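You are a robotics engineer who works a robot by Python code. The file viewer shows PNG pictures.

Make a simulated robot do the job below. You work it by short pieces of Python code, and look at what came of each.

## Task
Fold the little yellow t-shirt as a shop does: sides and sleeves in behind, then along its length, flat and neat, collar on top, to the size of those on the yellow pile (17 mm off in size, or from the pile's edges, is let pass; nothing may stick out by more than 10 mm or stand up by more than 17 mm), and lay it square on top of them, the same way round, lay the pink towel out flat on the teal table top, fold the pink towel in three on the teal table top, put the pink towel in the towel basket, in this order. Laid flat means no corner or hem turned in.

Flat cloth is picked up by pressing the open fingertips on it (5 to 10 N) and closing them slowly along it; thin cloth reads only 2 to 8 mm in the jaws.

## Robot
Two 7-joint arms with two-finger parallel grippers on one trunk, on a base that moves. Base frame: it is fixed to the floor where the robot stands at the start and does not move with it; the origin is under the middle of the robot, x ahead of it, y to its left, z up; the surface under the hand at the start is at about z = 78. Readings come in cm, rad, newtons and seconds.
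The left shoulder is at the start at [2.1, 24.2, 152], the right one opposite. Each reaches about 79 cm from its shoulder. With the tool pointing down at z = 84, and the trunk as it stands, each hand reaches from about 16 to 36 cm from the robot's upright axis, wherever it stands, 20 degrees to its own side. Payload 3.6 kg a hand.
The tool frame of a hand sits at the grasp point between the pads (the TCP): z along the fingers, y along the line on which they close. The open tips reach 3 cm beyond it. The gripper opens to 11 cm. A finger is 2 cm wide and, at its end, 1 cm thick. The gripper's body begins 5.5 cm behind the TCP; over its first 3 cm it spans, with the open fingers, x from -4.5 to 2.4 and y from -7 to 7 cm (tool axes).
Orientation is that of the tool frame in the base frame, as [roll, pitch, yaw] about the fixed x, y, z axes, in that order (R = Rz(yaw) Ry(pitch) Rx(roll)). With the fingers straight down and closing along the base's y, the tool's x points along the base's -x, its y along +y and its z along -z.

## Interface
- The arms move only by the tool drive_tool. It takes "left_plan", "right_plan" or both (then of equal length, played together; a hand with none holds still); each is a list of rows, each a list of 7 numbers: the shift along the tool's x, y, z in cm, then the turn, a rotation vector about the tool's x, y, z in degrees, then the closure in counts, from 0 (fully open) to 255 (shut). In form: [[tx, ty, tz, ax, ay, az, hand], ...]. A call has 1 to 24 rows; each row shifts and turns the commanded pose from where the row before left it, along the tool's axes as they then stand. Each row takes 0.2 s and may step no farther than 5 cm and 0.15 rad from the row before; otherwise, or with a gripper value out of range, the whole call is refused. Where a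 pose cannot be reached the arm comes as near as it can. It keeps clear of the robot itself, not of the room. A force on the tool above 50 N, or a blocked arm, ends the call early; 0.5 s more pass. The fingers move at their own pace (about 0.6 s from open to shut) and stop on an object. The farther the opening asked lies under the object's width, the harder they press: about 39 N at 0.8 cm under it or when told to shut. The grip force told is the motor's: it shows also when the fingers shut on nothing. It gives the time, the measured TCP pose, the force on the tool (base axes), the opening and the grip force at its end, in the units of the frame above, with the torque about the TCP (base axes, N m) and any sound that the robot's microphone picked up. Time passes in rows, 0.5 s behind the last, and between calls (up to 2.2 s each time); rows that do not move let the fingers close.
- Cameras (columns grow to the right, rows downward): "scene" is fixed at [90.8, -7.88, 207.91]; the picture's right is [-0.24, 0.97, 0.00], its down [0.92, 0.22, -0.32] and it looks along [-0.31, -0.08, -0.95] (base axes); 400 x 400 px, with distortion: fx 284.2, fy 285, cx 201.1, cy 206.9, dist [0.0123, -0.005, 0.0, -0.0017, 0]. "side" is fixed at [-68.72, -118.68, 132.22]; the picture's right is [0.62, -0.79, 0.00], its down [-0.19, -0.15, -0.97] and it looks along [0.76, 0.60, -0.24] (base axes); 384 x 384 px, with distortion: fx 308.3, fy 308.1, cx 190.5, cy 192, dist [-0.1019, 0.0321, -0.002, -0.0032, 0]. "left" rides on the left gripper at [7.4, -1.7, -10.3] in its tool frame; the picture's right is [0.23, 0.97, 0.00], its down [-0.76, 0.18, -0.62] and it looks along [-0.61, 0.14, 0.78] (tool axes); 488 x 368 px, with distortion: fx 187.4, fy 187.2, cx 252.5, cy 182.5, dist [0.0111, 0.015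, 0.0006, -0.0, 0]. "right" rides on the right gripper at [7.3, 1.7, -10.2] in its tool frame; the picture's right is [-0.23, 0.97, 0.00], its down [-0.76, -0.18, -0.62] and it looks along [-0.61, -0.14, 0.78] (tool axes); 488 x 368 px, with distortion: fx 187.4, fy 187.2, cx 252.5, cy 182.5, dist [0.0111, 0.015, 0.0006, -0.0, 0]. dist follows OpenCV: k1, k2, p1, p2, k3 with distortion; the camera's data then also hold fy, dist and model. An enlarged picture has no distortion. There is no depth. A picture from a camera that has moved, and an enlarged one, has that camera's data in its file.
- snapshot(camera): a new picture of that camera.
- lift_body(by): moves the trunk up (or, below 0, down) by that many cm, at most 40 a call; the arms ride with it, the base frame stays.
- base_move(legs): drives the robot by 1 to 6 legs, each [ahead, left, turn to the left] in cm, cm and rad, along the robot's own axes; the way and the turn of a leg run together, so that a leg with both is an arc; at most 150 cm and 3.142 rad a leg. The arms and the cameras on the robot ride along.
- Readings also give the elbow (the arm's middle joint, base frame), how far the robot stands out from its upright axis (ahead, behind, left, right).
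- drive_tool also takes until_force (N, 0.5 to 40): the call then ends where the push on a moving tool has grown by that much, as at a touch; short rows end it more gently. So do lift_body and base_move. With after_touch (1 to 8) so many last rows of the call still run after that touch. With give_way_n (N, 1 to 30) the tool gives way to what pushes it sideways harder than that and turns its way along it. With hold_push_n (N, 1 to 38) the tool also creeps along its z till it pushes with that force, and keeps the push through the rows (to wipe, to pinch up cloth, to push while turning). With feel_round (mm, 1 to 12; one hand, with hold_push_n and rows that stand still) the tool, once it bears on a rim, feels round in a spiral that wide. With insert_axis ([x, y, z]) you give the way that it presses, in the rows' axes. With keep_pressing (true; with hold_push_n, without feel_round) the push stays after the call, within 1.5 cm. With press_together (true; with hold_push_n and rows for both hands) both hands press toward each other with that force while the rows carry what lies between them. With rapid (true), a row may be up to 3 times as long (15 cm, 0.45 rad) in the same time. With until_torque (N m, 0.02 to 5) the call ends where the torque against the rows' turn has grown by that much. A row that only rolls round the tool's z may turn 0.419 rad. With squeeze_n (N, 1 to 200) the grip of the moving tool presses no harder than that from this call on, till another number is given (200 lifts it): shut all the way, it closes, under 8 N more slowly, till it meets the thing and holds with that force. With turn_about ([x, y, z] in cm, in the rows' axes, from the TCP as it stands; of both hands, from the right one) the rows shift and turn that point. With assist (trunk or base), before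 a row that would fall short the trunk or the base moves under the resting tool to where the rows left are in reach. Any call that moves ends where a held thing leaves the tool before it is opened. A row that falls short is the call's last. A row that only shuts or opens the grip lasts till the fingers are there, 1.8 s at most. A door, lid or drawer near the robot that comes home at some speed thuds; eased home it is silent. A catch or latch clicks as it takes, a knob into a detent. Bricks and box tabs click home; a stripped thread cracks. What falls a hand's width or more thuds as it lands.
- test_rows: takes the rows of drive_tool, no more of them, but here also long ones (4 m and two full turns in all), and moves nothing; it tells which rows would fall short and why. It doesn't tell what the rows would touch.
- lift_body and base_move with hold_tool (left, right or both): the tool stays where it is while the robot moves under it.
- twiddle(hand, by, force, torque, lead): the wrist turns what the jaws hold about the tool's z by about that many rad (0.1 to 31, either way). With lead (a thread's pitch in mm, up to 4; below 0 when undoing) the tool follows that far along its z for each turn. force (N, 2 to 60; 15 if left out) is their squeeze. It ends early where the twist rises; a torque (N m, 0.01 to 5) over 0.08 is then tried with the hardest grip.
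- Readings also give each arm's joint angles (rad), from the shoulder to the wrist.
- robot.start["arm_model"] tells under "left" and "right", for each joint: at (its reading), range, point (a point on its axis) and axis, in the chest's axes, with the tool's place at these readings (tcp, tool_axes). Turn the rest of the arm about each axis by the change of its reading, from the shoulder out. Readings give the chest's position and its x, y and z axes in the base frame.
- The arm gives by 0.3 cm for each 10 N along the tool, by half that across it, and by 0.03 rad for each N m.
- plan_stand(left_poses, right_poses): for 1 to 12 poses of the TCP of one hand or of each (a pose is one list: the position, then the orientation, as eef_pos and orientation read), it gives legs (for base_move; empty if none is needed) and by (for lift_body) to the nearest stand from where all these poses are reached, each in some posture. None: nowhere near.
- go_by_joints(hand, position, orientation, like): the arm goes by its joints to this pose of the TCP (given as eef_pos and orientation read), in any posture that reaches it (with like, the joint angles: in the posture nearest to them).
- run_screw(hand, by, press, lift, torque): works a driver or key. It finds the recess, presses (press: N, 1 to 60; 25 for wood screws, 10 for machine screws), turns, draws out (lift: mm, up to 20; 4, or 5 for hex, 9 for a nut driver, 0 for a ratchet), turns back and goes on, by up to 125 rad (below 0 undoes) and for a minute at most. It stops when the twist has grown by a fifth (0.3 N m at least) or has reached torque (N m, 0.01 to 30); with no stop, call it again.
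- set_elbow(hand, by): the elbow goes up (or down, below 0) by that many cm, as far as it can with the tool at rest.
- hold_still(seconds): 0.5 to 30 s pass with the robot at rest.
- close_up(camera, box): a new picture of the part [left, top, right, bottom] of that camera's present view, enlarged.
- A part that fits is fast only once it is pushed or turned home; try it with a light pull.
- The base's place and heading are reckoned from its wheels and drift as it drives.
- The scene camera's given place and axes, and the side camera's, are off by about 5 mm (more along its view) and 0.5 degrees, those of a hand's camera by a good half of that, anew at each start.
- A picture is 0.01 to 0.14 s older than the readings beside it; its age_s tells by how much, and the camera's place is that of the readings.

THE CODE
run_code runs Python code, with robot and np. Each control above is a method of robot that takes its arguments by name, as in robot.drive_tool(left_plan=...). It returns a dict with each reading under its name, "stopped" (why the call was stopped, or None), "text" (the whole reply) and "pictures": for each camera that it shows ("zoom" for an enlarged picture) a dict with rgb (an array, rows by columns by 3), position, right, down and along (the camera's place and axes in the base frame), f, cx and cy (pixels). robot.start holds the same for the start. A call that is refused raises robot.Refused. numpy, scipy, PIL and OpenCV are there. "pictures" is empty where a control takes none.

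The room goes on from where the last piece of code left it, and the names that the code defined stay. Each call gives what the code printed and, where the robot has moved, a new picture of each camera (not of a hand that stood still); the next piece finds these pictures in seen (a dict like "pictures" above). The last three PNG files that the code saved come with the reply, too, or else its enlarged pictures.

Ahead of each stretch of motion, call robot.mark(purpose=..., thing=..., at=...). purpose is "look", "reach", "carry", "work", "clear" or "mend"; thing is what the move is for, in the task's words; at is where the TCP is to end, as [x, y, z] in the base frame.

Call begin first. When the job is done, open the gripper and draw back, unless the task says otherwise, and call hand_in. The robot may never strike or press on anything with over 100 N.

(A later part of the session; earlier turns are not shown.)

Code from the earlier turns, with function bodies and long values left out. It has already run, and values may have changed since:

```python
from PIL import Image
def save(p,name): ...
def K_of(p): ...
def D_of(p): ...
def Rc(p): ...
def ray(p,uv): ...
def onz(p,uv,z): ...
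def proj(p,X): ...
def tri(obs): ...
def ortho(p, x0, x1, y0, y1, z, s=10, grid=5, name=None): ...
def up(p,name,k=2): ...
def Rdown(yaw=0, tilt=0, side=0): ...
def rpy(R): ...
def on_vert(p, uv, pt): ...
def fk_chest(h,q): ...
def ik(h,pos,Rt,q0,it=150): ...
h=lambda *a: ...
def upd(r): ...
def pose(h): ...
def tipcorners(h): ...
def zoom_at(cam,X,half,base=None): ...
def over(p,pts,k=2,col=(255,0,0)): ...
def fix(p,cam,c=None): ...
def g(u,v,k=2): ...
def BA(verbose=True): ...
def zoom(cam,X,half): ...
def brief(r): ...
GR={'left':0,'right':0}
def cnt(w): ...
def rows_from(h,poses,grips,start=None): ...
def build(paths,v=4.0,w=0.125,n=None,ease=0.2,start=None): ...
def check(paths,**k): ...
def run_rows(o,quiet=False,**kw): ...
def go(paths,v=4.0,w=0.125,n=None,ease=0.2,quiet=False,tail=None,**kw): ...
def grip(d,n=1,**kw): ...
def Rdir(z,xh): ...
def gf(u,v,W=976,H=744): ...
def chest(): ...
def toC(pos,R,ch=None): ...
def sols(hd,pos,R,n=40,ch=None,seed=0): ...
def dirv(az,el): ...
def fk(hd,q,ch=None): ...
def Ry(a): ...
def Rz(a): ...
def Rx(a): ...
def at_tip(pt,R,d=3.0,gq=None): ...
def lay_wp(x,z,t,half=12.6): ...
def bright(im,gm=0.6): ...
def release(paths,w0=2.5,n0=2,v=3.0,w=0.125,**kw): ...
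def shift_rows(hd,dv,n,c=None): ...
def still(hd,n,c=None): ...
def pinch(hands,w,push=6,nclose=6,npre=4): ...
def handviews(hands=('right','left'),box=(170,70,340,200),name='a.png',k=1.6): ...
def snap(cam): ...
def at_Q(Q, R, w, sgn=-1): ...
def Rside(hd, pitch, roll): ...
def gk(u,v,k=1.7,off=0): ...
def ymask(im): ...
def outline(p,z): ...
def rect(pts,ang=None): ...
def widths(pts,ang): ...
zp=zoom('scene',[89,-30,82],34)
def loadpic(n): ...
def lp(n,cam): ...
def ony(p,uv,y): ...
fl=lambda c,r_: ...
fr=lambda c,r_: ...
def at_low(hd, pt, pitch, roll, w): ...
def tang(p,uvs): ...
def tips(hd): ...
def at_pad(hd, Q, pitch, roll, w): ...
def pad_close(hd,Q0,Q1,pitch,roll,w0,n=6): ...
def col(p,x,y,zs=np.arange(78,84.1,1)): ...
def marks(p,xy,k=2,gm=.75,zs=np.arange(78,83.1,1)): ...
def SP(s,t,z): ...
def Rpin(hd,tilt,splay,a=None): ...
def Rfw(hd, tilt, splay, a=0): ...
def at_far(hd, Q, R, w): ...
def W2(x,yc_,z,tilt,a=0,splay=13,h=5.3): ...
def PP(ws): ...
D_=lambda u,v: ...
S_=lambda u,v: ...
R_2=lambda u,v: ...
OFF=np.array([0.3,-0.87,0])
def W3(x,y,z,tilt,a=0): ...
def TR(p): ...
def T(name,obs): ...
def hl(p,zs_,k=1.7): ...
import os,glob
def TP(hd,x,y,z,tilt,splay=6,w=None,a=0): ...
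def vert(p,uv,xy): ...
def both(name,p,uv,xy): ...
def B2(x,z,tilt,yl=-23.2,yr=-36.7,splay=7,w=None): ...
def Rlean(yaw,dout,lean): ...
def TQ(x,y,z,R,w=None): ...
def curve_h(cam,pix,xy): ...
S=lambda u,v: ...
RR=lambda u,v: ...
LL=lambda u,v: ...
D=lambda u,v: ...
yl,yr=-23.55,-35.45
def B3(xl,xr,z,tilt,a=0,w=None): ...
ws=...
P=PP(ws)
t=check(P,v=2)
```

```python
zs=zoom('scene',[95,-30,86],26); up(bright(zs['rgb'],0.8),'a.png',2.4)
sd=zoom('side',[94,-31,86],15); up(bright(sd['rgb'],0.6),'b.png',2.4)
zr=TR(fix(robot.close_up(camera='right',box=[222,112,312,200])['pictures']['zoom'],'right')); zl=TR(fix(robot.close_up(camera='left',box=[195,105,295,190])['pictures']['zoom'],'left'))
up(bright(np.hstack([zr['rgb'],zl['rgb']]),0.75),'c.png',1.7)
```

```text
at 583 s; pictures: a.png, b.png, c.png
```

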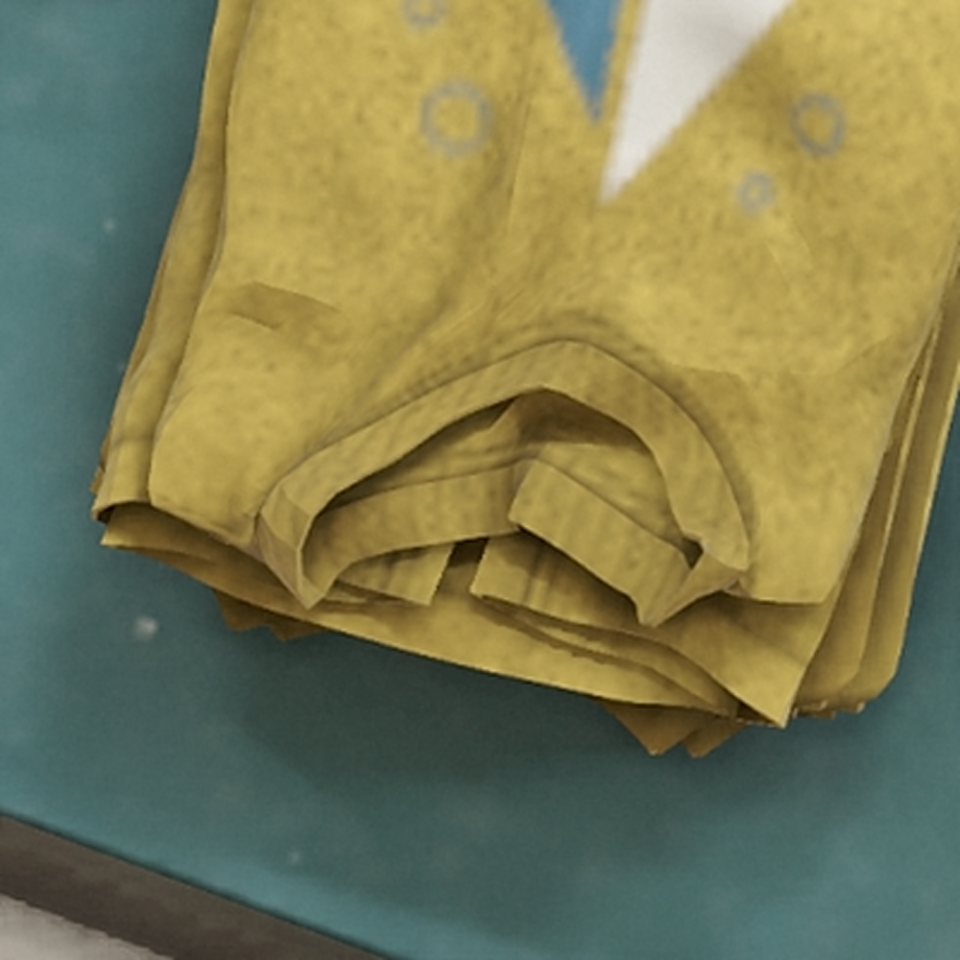

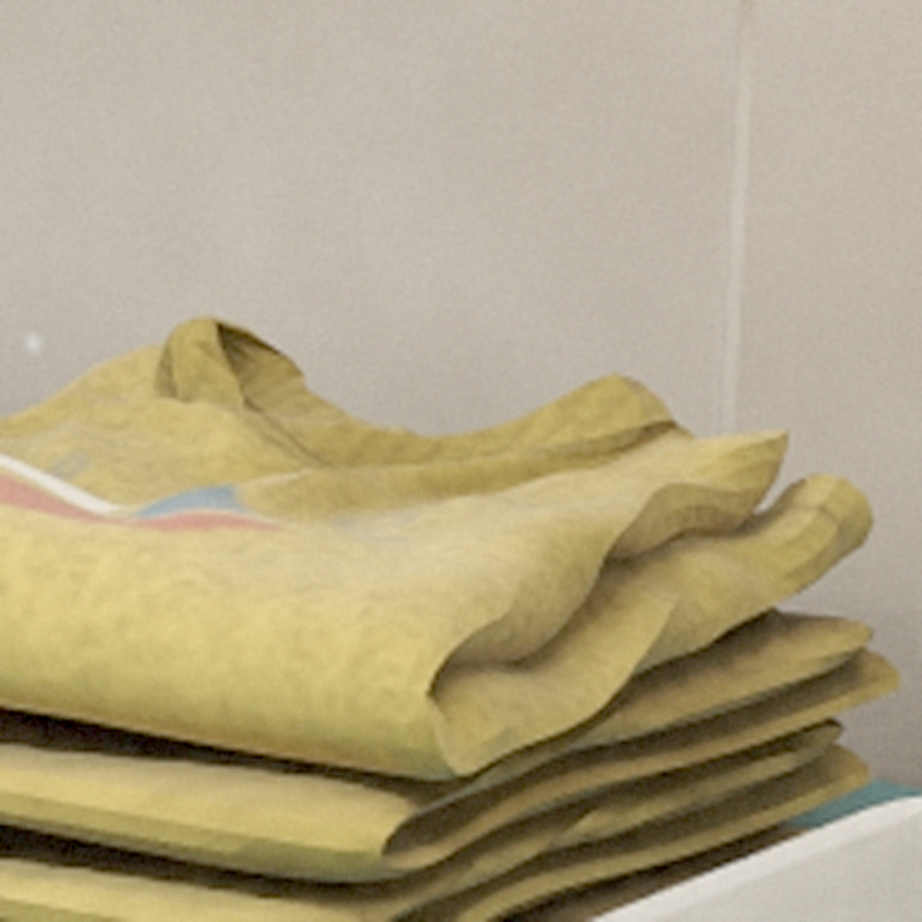

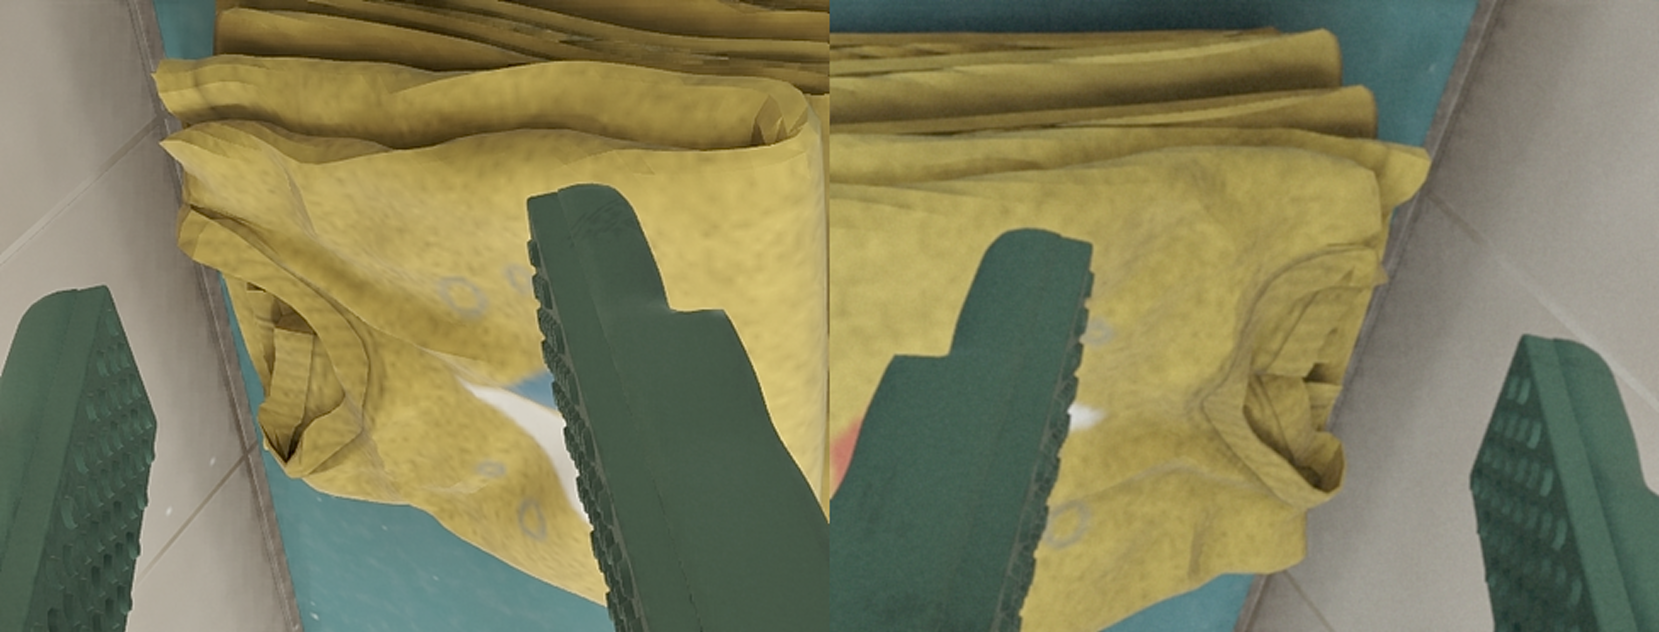

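```python
RR=lambda u,v:(zr,gk(u,v)); LL=lambda u,v:(zl,gk(u,v,off=829.6)); D=lambda u,v:(sd,g(u,v,2.4)); S=lambda u,v:(zs,g(u,v,2.4))
T('R shoulder',[S(152,498),D(787,432),RR(161,142)]); T('R shoulder',[S(152,498),D(787,432)]); T('R shoulder',[S(152,498),LL(1305,560)])
T('L shoulder',[S(822,600),LL(1375,170)])
T('L collar top',[S(700,540),D(208,318)]); T('L collar top',[S(700,540),RR(293,477)])
T('L collar tip',[S(648,627),D(300,375)])
T('R collar top',[S(300,550),D(617,376)]); T('R collar top',[S(300,550),LL(1325,500)])
T('R hem',[S(95,515),D(872,520)]); T('L hem',[S(783,723),LL(1428,155)])
T('circle R',[S(455,118),RR(462,298),LL(1065,522)]); T('circle L',[S(818,125),RR(533,519)]); T('circle Ls',[S(756,191),RR(490,469),LL(1098,328)])
T('sail apex',[S(603,203),RR(458,384),LL(1103,413)])
T('front neck',[S(565,342),RR(368,385),LL(1205,405)])
T('pile R sh',[D(873,632),(zp,proj(zp,np.array([[97.0+0.85,-39.1-0.4,84]]))[0])])
for z in (83,83.5,84): print(onz(sd,[g(873,632,2.4)],z).round(1))
```

```text
R shoulder [ 96.62 -36.57  87.08] [0.26 0.24 0.48]
R shoulder [ 96.81 -36.75  87.02] [0.02 0.02]
R shoulder [ 96.82 -36.6   87.59] [0.04 0.04]
L shoulder [ 95.52 -21.84  86.82] [0.1 0.1]
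L collar top [ 94.82 -24.64  88.01] [0.06 0.06]
L collar top [ 94.43 -24.34  88.46] [0.49 0.49]
L collar tip [ 96.91 -25.54  86.52] [0.04 0.04]
R collar top [ 96.98 -33.01  87.62] [0.17 0.17]
R collar top [ 96.88 -33.32  87.74] [0.26 0.26]
R hem [ 97.54 -38.31  85.3 ] [0.01 0.01]
L hem [ 98.16 -22.14  86.01] [0.05 0.05]
circle R [ 87.35 -32.37  86.76] [0.33 0.45 0.23]
circle L [ 85.56 -24.45  87.38] [0.3 0.3]
circle Ls [ 87.4  -25.41  86.79] [0.25 0.39 0.28]
sail apex [ 88.27 -28.66  86.5 ] [0.38 0.48 0.18]
front neck [ 91.21 -28.49  87.25] [0.5  0.55 0.1 ]
pile R sh [ 97.58 -39.12  83.23] [0.63 0.63]
[[ 97.6 -38.5  83. ]]
[[ 95.9 -39.3  83.5]]
[[ 94.2 -40.1  84. ]]
at 583 s; pictures: none, as the robot has not moved
```

```python
def Ry2(hd,tilt,splay,roll=0):
    s=1 if hd=='left' else -1
    return Ry(-tilt)@Rx(-splay*s)@Rdown(-180*s+roll*s)
def TY(hd,x,y,z,tilt=45,splay=14,w=None,roll=0): return TQ(x,y,z,Ry2(hd,tilt,splay,roll),w)
P={'left':[TY('left',87,-18,97,42,11,3.6,roll=45),TY('left',92.0,-22.0,91,45,14,3.0),TY('left',92.6,-22.3,89.2,45,14,3.0)],
   'right':[TY('right',86.5,-41,97,42,11,3.6,roll=45),TY('right',92.8,-36.2,91,45,14,3.0),TY('right',93.4,-35.8,89.2,45,14,3.0)]}
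t=check({'left':P['left']+[TY('left',92.6,-22.3,86.8),TY('left',95,-23,90),TY('left',96.2,-23.1,88.2,48)],'right':P['right']+[TY('right',93.4,-35.8,86.6),TY('right',94.3,-36.5,90),TY('right',95,-36.7,88.2,48)]},v=3)
if 'short' not in t:
    robot.mark(purpose='reach',thing='yellow t-shirt (shoulders)',at=TY('left',92.6,-22.3,86.8)[0].round(1).tolist())
    r=go(P,v=3)
    Z=handviews(box=(150,60,360,220),name='a.png',k=1.7)
    zs=zoom('scene',[91,-30,87],42); tp=np.vstack([tips('left'),tips('right')])-OFF; Image.fromarray(over(zs,tp,2.4)).save('b.png')
    sd=zoom('side',[91,-31,88],22); Image.fromarray(bright(over(sd,tp,2.4),0.7)).save('c.png')
```

```text
21 rows: every row is in reach
  > left joints allow a turn about the tool's z of: [1.745, -6.109] | right joints allow a turn about the tool's z of: [5.934, -1.396]
stopped=None t=587.1
 left [90.76, -22.54, 91.21] rpy [166.0, -45.0, 0.0] F [0.1, -0.2, -0.6] w 3.01 gf 0.1
 right [91.71, -37.31, 91.34] rpy [-166.0, -45.0, -0.0] F [-0.3, -0.2, 0.0] w 3.02 gf 0.0
at 587 s; pictures: scene, right, left, side, a.png, b.png, c.png
```

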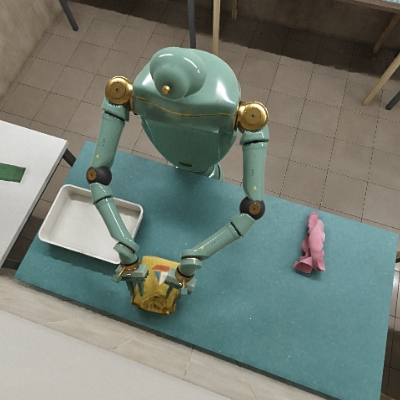

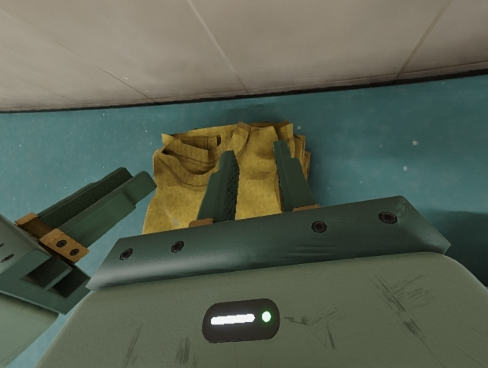

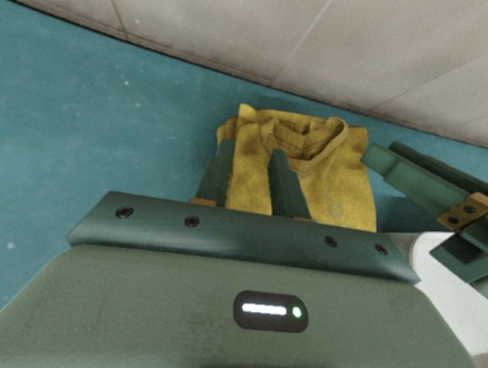

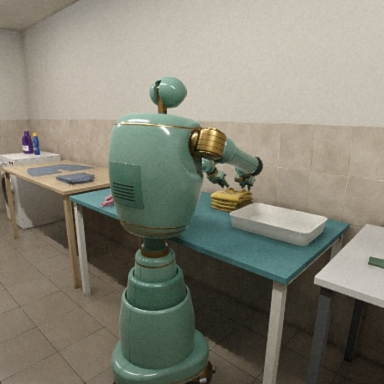

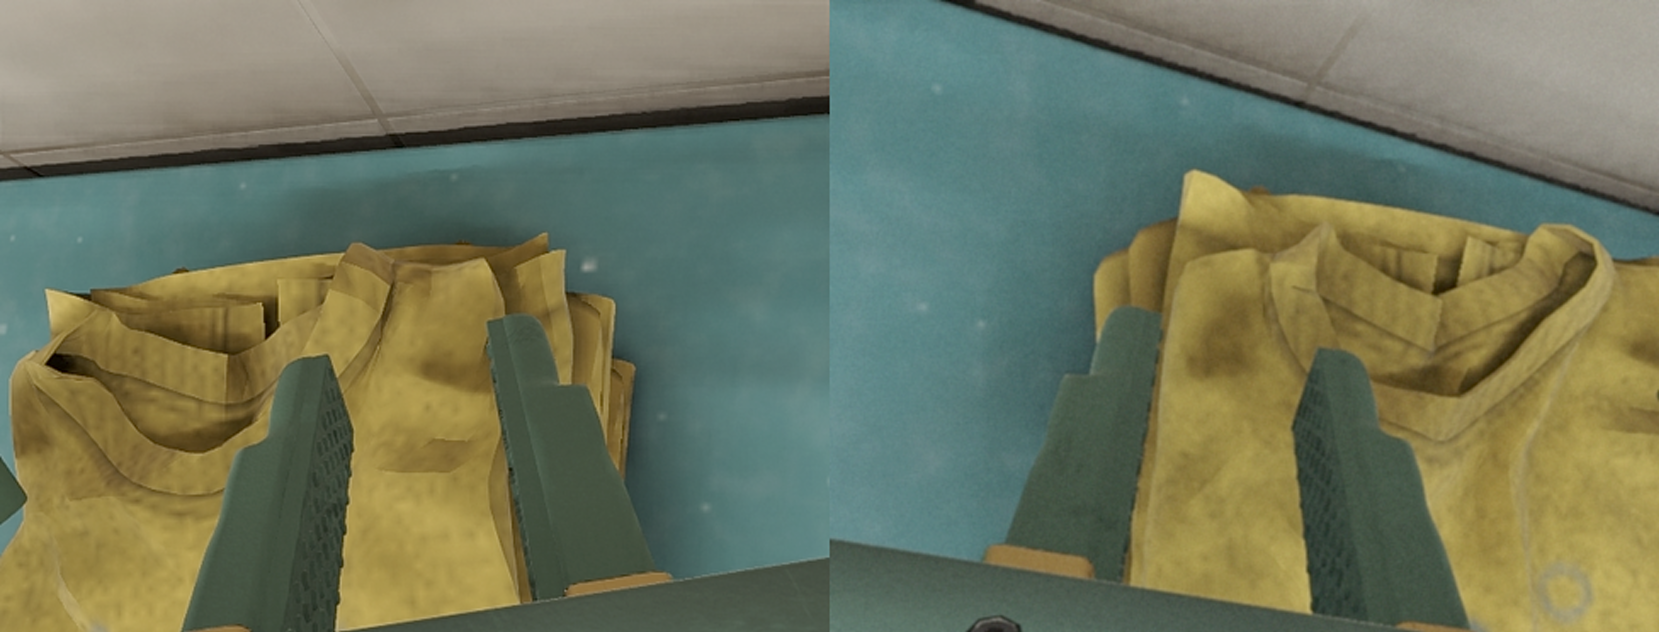

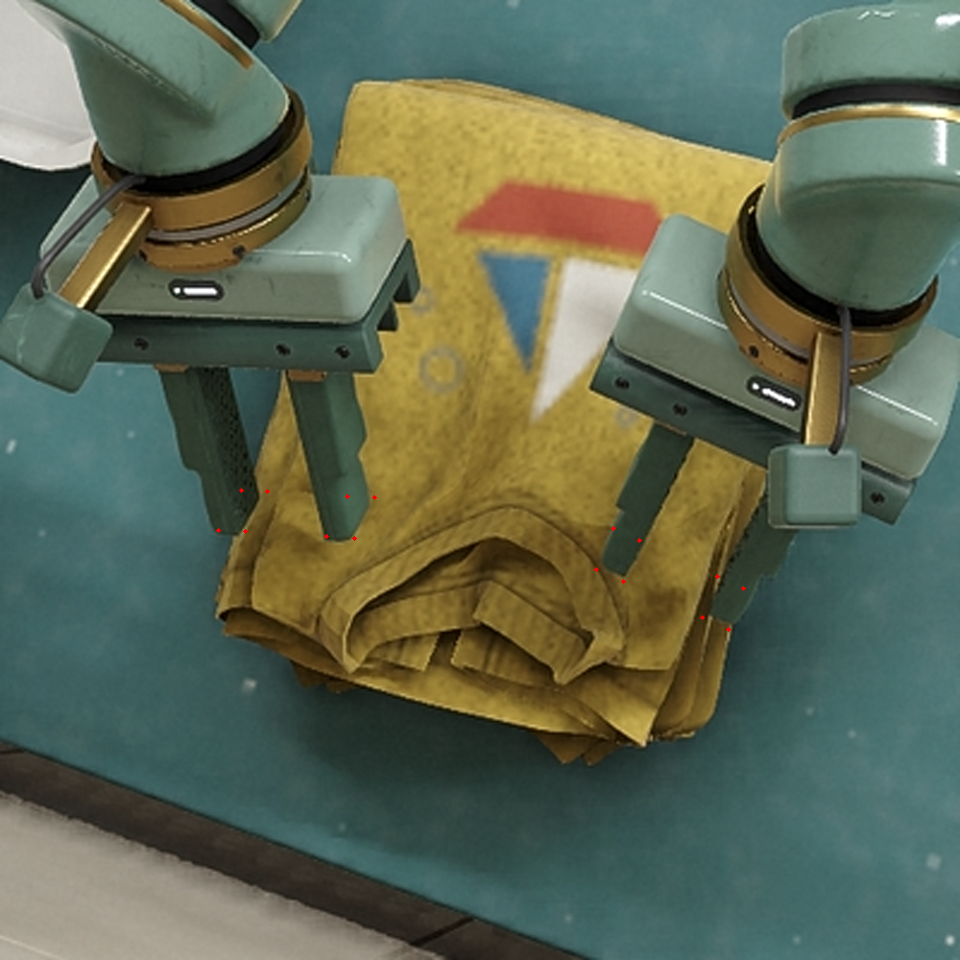

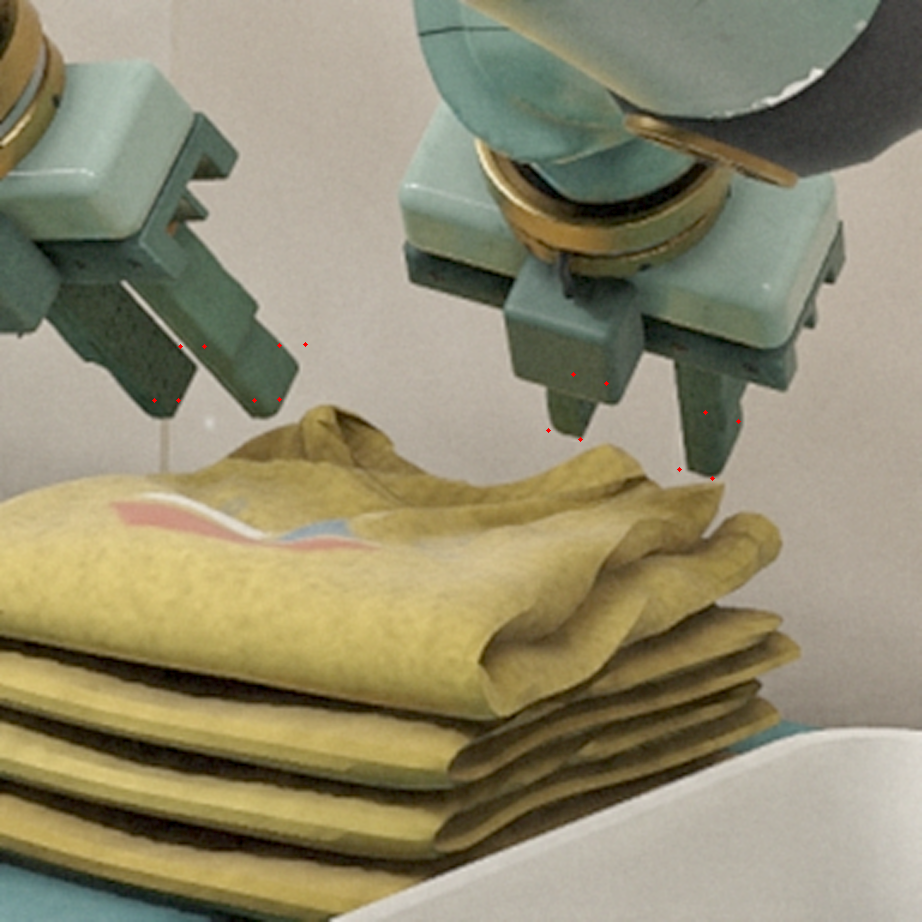

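```python
P={'left':[TY('left',92.7,-22.3,86.9,45,14,3.0)],'right':[TY('right',93.5,-36.2,86.55,45,14,3.0)]}
r=go(P,v=0.9,tail=[cnt(1.7),255])
Z=handviews(box=(180,80,330,190),name='a.png',k=1.7)
sd=zoom('side',[91,-31,87],20); up(bright(sd['rgb'],0.7),'c.png',2.4)
```

```text
> left joints allow a turn about the tool's z of: [1.745, -6.109] | right joints allow a turn about the tool's z of: [6.109, -1.571]
stopped=None t=598.4
 left [90.93, -22.41, 89.01] rpy [166.0, -45.0, 0.0] F [0.5, -0.4, -0.3] w 0.35 gf 7.2
 right [91.71, -37.83, 88.54] rpy [-166.0, -45.0, 0.0] F [-0.3, 0.7, 0.1] w 0.29 gf 36.8
at 598 s; pictures: scene, right, left, side, a.png, c.png
```

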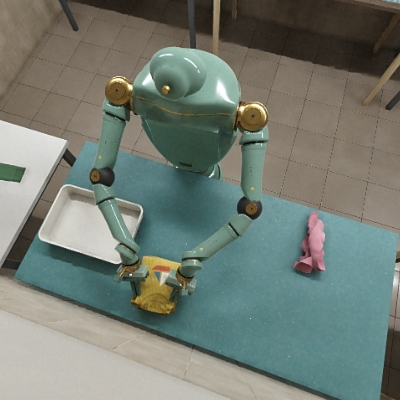

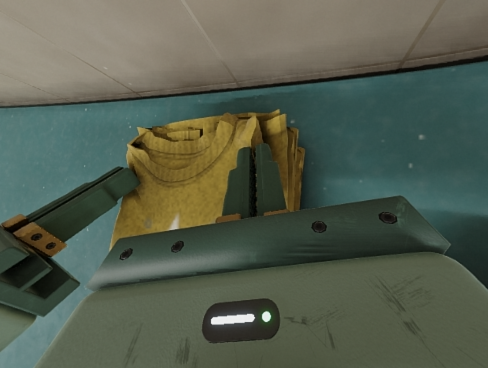

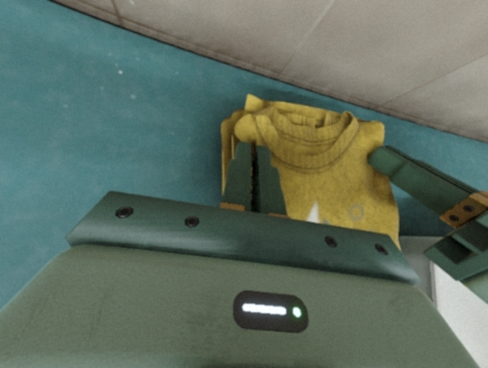

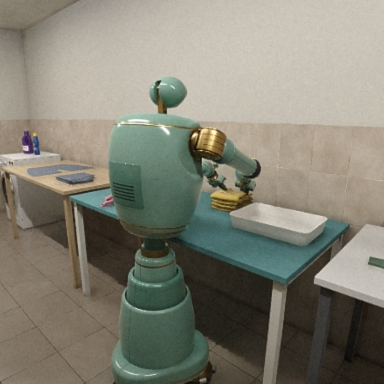

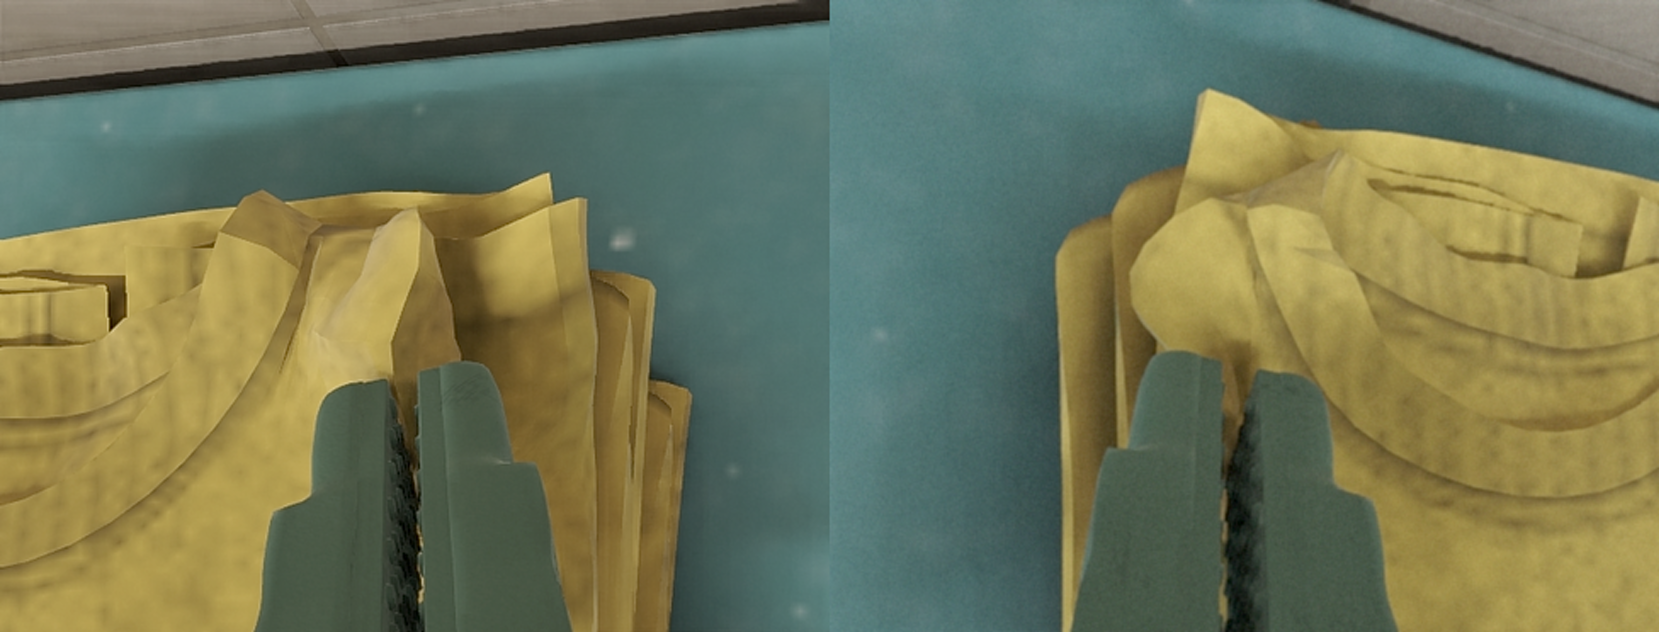

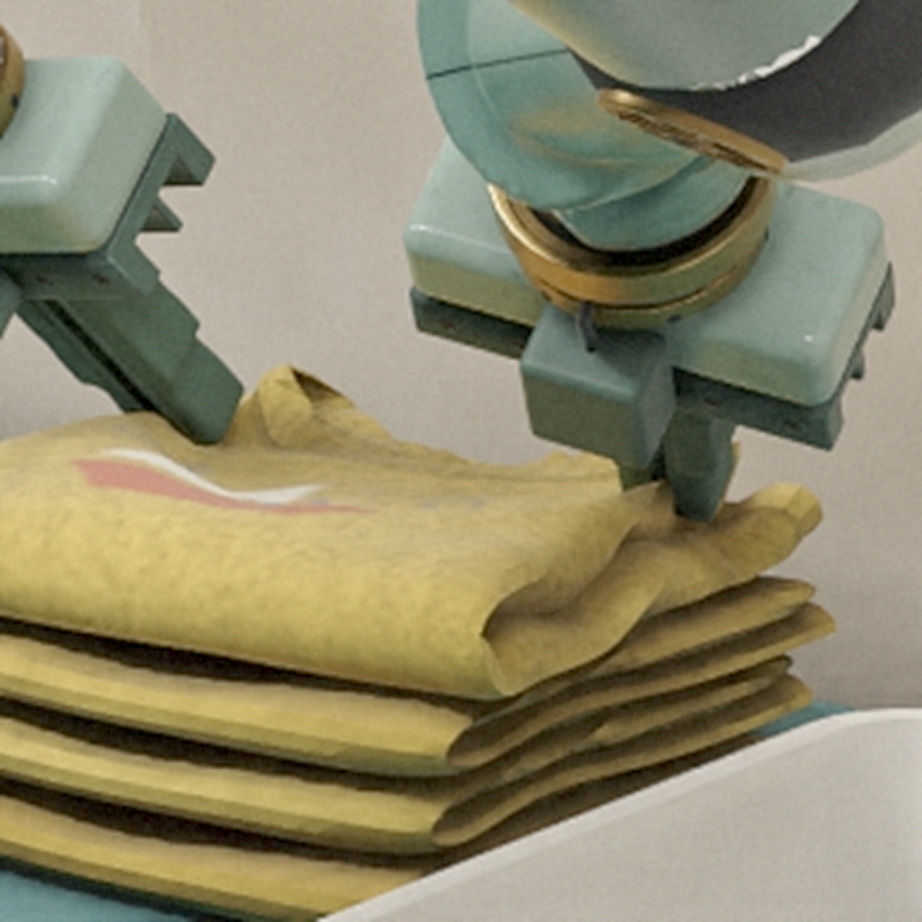

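```python
P={'left':[TY('left',93.0,-22.4,89.8,46),TY('left',95.2,-22.7,90.2,48),TY('left',95.7,-22.8,87.9,48)],
   'right':[TY('right',93.5,-36.3,89.5,46),TY('right',94.6,-36.6,89.9,48),TY('right',95.0,-36.7,87.5,48)]}
t=check(P,v=0.9)
if 'short' not in t:
    robot.mark(purpose='work',thing='yellow t-shirt (square the top half)',at=P['left'][-1][0].round(1).tolist())
    r=go(P,v=0.9)
    zs=zoom('scene',[88,-30,85],42); ortho(zs,72,104,-46,-14,85.5,s=28,grid=2,name='a.png')
    sd=zoom('side',[89,-31,86],22); up(bright(sd['rgb'],0.7),'c.png',2.4)
    Z=handviews(box=(130,70,380,220),name='b.png',k=1.7)
```

```text
11 rows: every row is in reach
  > left joints allow a turn about the tool's z of: [1.396, -6.283] | right joints allow a turn about the tool's z of: [6.109, -1.571]
stopped=None t=601.2
 left [93.85, -22.94, 89.8] rpy [166.0, -48.0, 0.0] F [0.1, -0.5, -0.5] w 0.35 gf 7.8
 right [93.21, -38.34, 89.49] rpy [-166.0, -48.0, -0.0] F [-0.3, 0.1, -0.1] w 0.29 gf 36.5
at 601 s; pictures: scene, right, left, side, a.png, c.png, b.png
```

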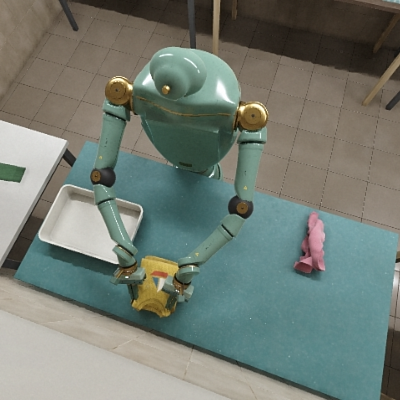

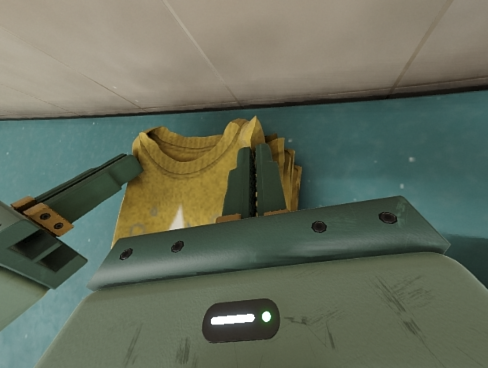

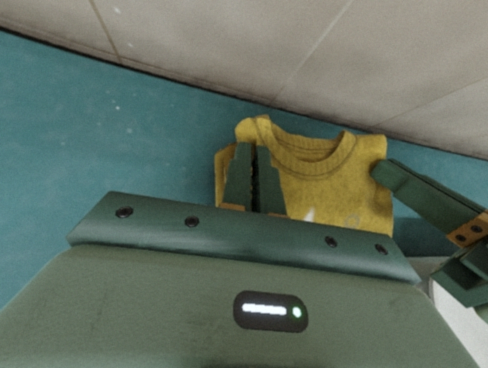

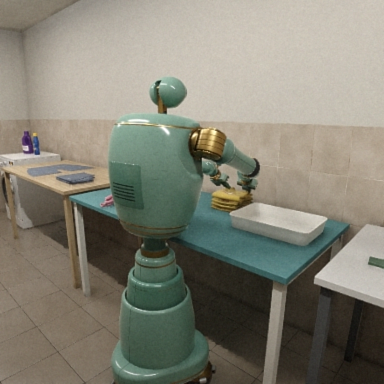

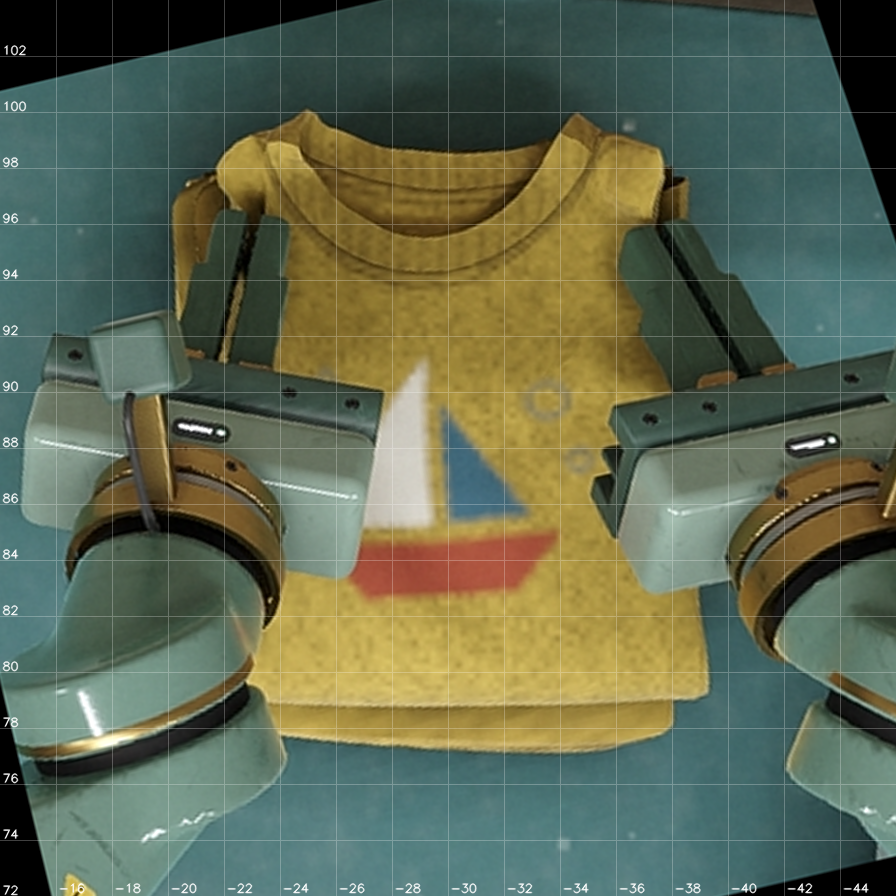

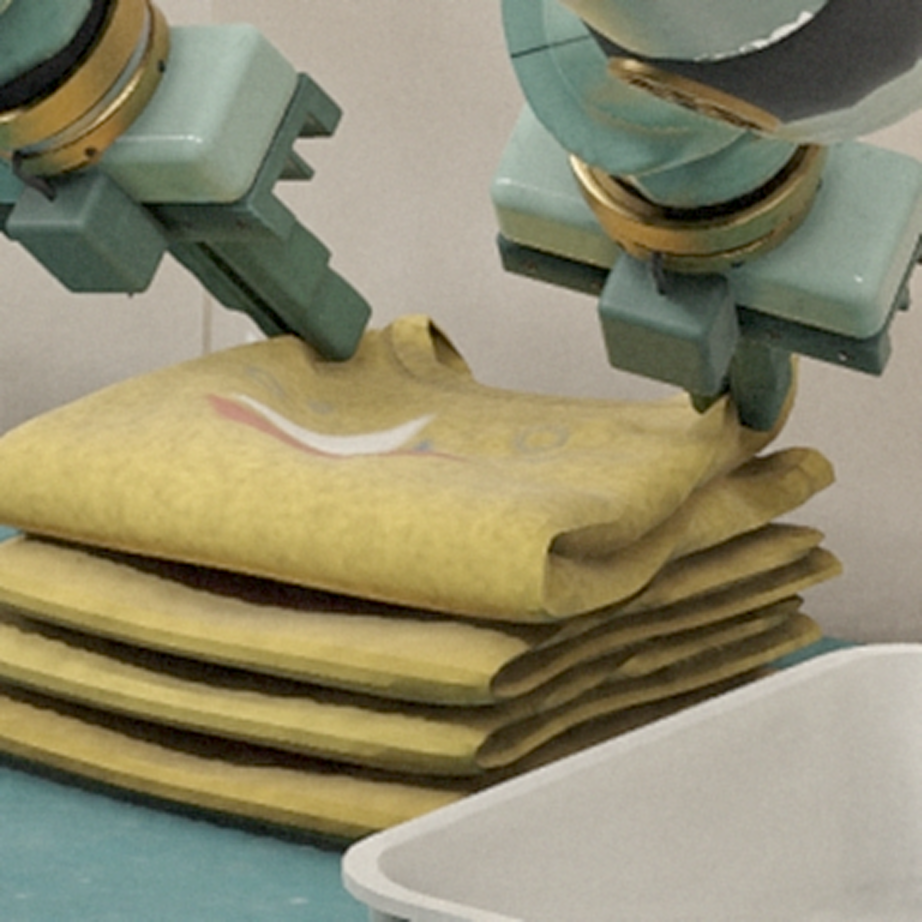

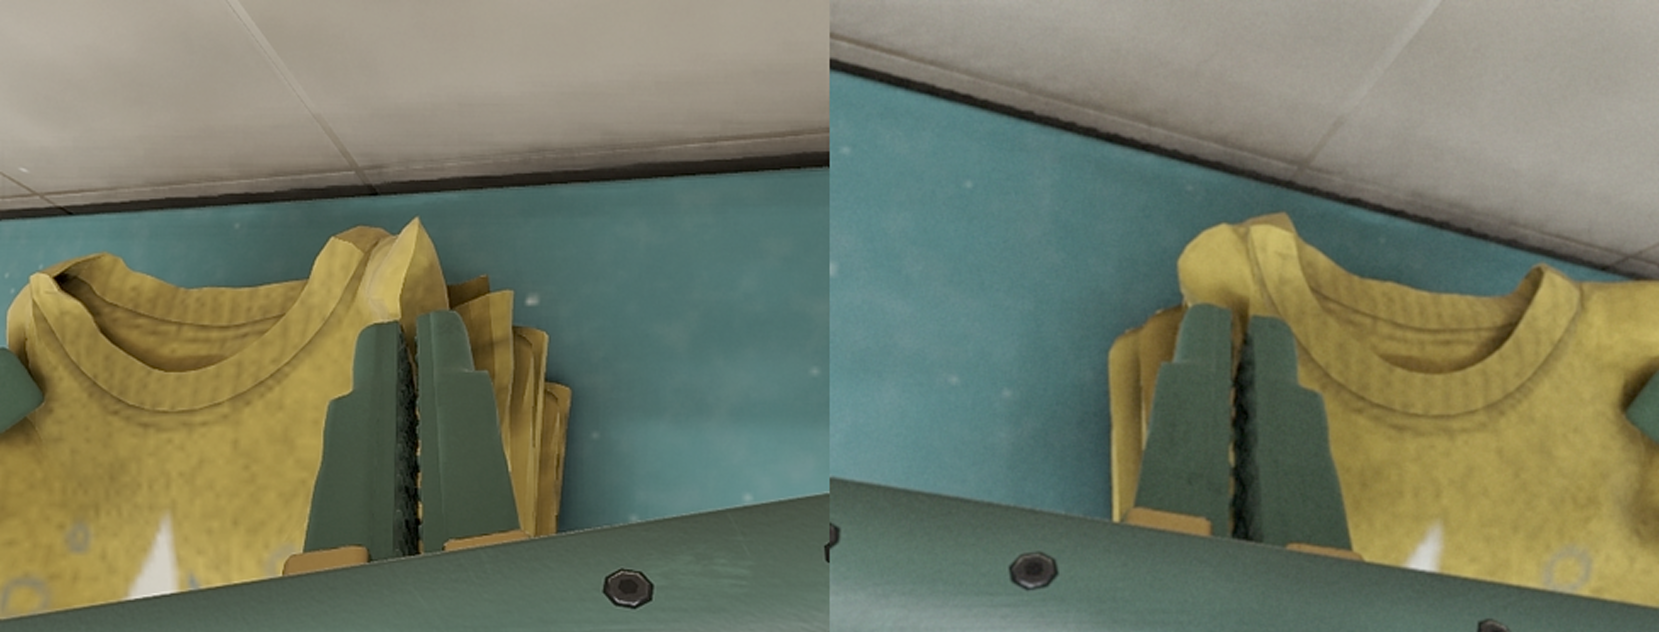

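```python
r=go({'left':[TY('left',95.4,-22.7,87.3,48)],'right':[TY('right',94.6,-36.7,86.9,48)]},v=0.5,quiet=True)
ws={'left':[TY('left',95.4,-22.0,87.6,48,14,1.8),TY('left',95.2,-20.8,89.5,48,14,2.4),TY('left',90,-17,94,40,10,4),TY('left',80,-12,97,30,6,6)],
    'right':[TY('right',94.6,-37.4,87.2,48,14,1.8),TY('right',94.4,-38.6,89.1,48,14,2.4),TY('right',89,-42,94,40,10,3),TY('right',76,-46,101,30,6,4)]}
t=check(ws,v=2)
if 'short' not in t:
    robot.mark(purpose='clear',thing='yellow t-shirt',at=ws['left'][-1][0].round(1).tolist())
    o1=build({k:v[:1] for k,v in ws.items()},n=2)
    for hd in o1:
        for row in o1[hd]: row[6]=cnt(1.8)
    GR0=dict(GR); GR['left']=GR['right']=cnt(1.8)
    o2=build({k:v[1:] for k,v in ws.items()},v=2.6,start={k:(v[0][0],v[0][1]) for k,v in ws.items()})
    r=run_rows({hd:o1[hd]+o2[hd] for hd in o1})
    zs=zoom('scene',[88,-30,85],42); ortho(zs,72,104,-46,-14,85.5,s=28,grid=2,name='a.png')
    sd=zoom('side',[89,-31,85],22); up(bright(sd['rgb'],0.7),'c.png',2.4)
```

```text
> left joints allow a turn about the tool's z of: [1.571, -6.283] | right joints allow a turn about the tool's z of: [6.109, -1.745]
17 rows: every row is in reach
  > left joints allow a turn about the tool's z of: [1.222, -4.712] | right joints allow a turn about the tool's z of: [4.363, -1.396]
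stopped=None t=605.6
 left [78.71, -12.64, 99.61] rpy [174.0, -30.0, 0.0] F [0.3, -0.3, -0.9] w 6.05 gf 0.1
 right [74.74, -47.17, 103.47] rpy [-174.0, -30.0, -0.0] F [-0.1, 0.0, -0.4] w 3.79 gf 0.1
at 606 s; pictures: scene, right, left, side, a.png, c.png
```

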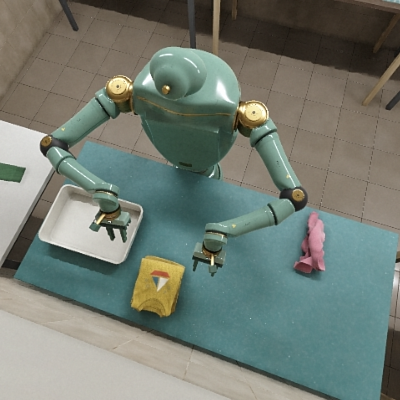

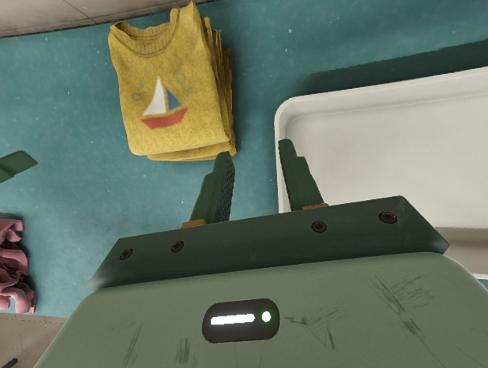

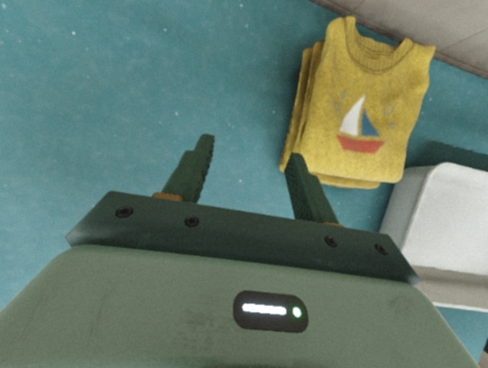

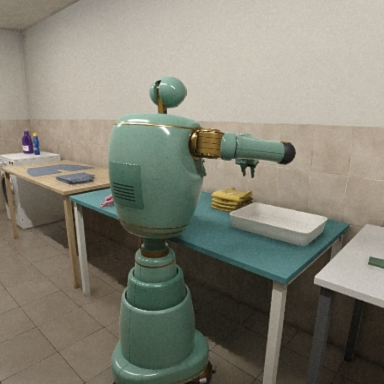

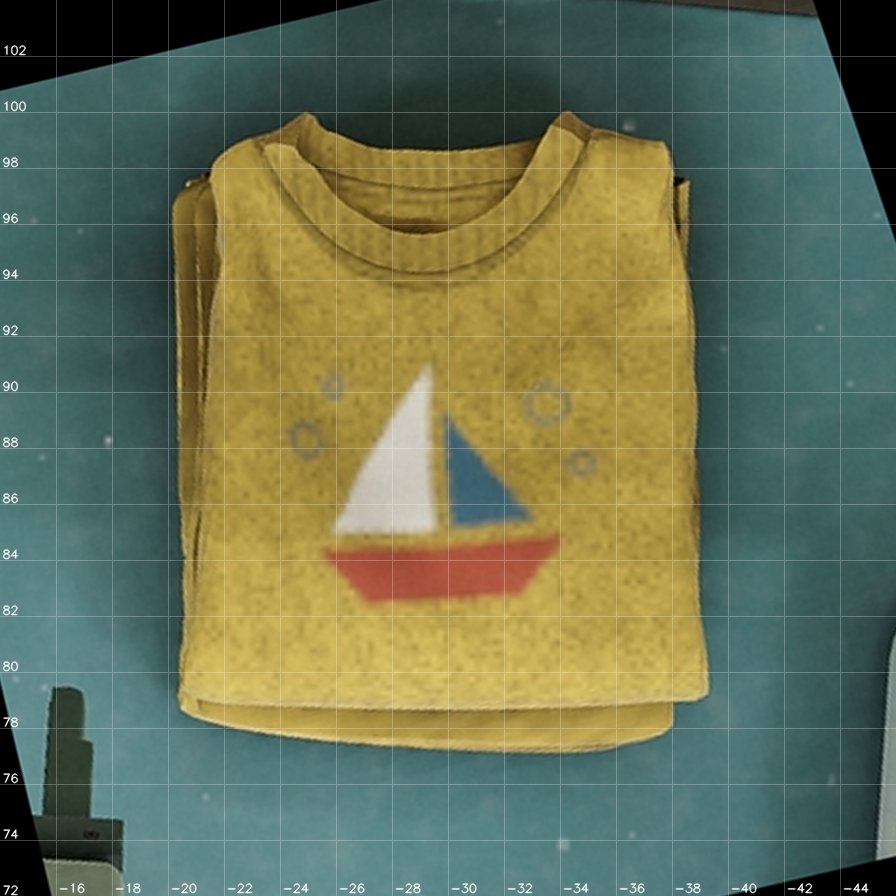

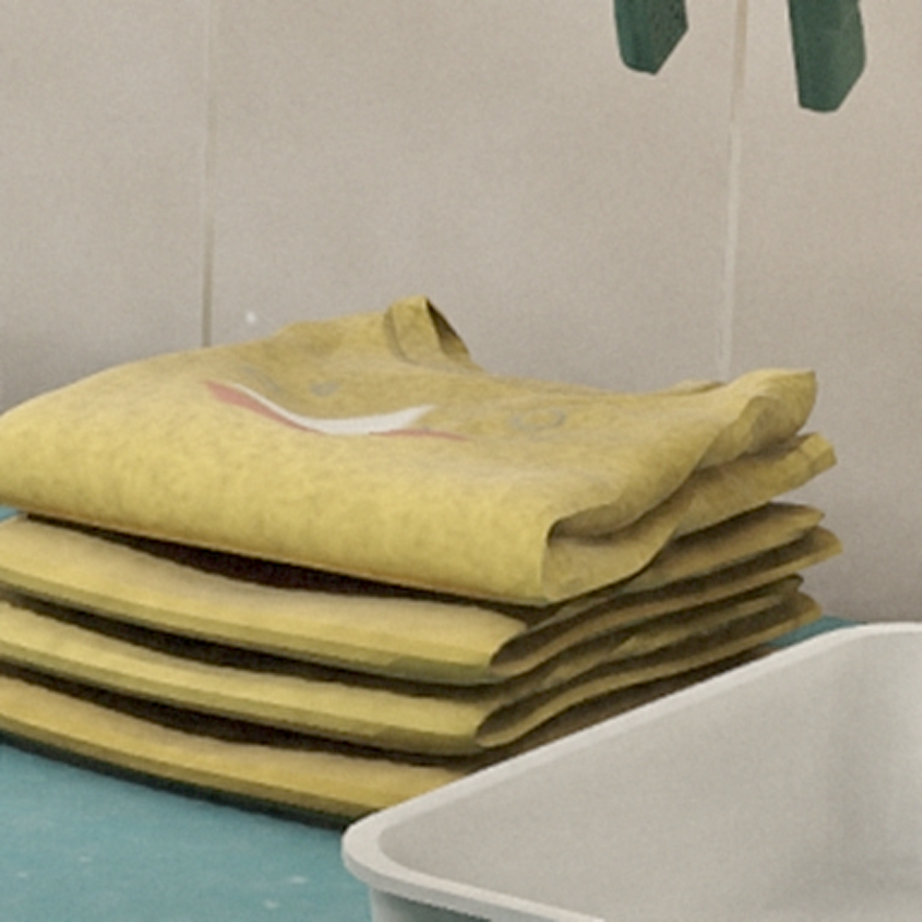

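```python
P={'left':[TY('left',82.5,-24,93,27,3,8),TY('left',83.3,-29.7,89,25,0,8),TY('left',83.3,-29.8,86.1,25,0,8)]}
t=check(P,v=2.2)
if 'short' not in t:
    robot.mark(purpose='work',thing='yellow t-shirt (square it on the pile)',at=TY('left',82.1,-29.5,85.8,25,0)[0].round(1).tolist())
    r=go(P,v=2.2)
    r=run_rows({'left':still('left',4)},hold_push_n=2.5)
    zs=zoom('scene',[88,-30,85],42); ortho(zs,72,104,-46,-14,85.5,s=28,grid=2,name='a.png')
    sd=zoom('side',[89,-31,85],22); up(bright(sd['rgb'],0.7),'c.png',2.4)
```

```text
14 rows: every row is in reach
  > left joints allow a turn about the tool's z of: [1.396, -5.236]
stopped=None t=608.9
 left [82.2, -30.67, 88.88] rpy [-180.0, -25.0, -0.0] F [0.5, -1.2, 1.9] w 7.94 gf 0.1
 right [74.73, -47.18, 103.46] rpy [-174.0, -30.0, -0.0] F [0.0, 0.1, -0.4] w 3.79 gf 0.1
  > left joints allow a turn about the tool's z of: [1.396, -5.236]
stopped=None t=609.9
 left [82.23, -30.71, 88.8] rpy [-180.0, -25.0, -0.0] F [0.3, -1.0, 2.5] w 7.94 gf 0.1
 right [74.73, -47.18, 103.47] rpy [-174.0, -30.0, -0.0] F [-0.1, 0.0, -0.4] w 3.79 gf 0.1
at 610 s; pictures: scene, left, side, a.png, c.png
```

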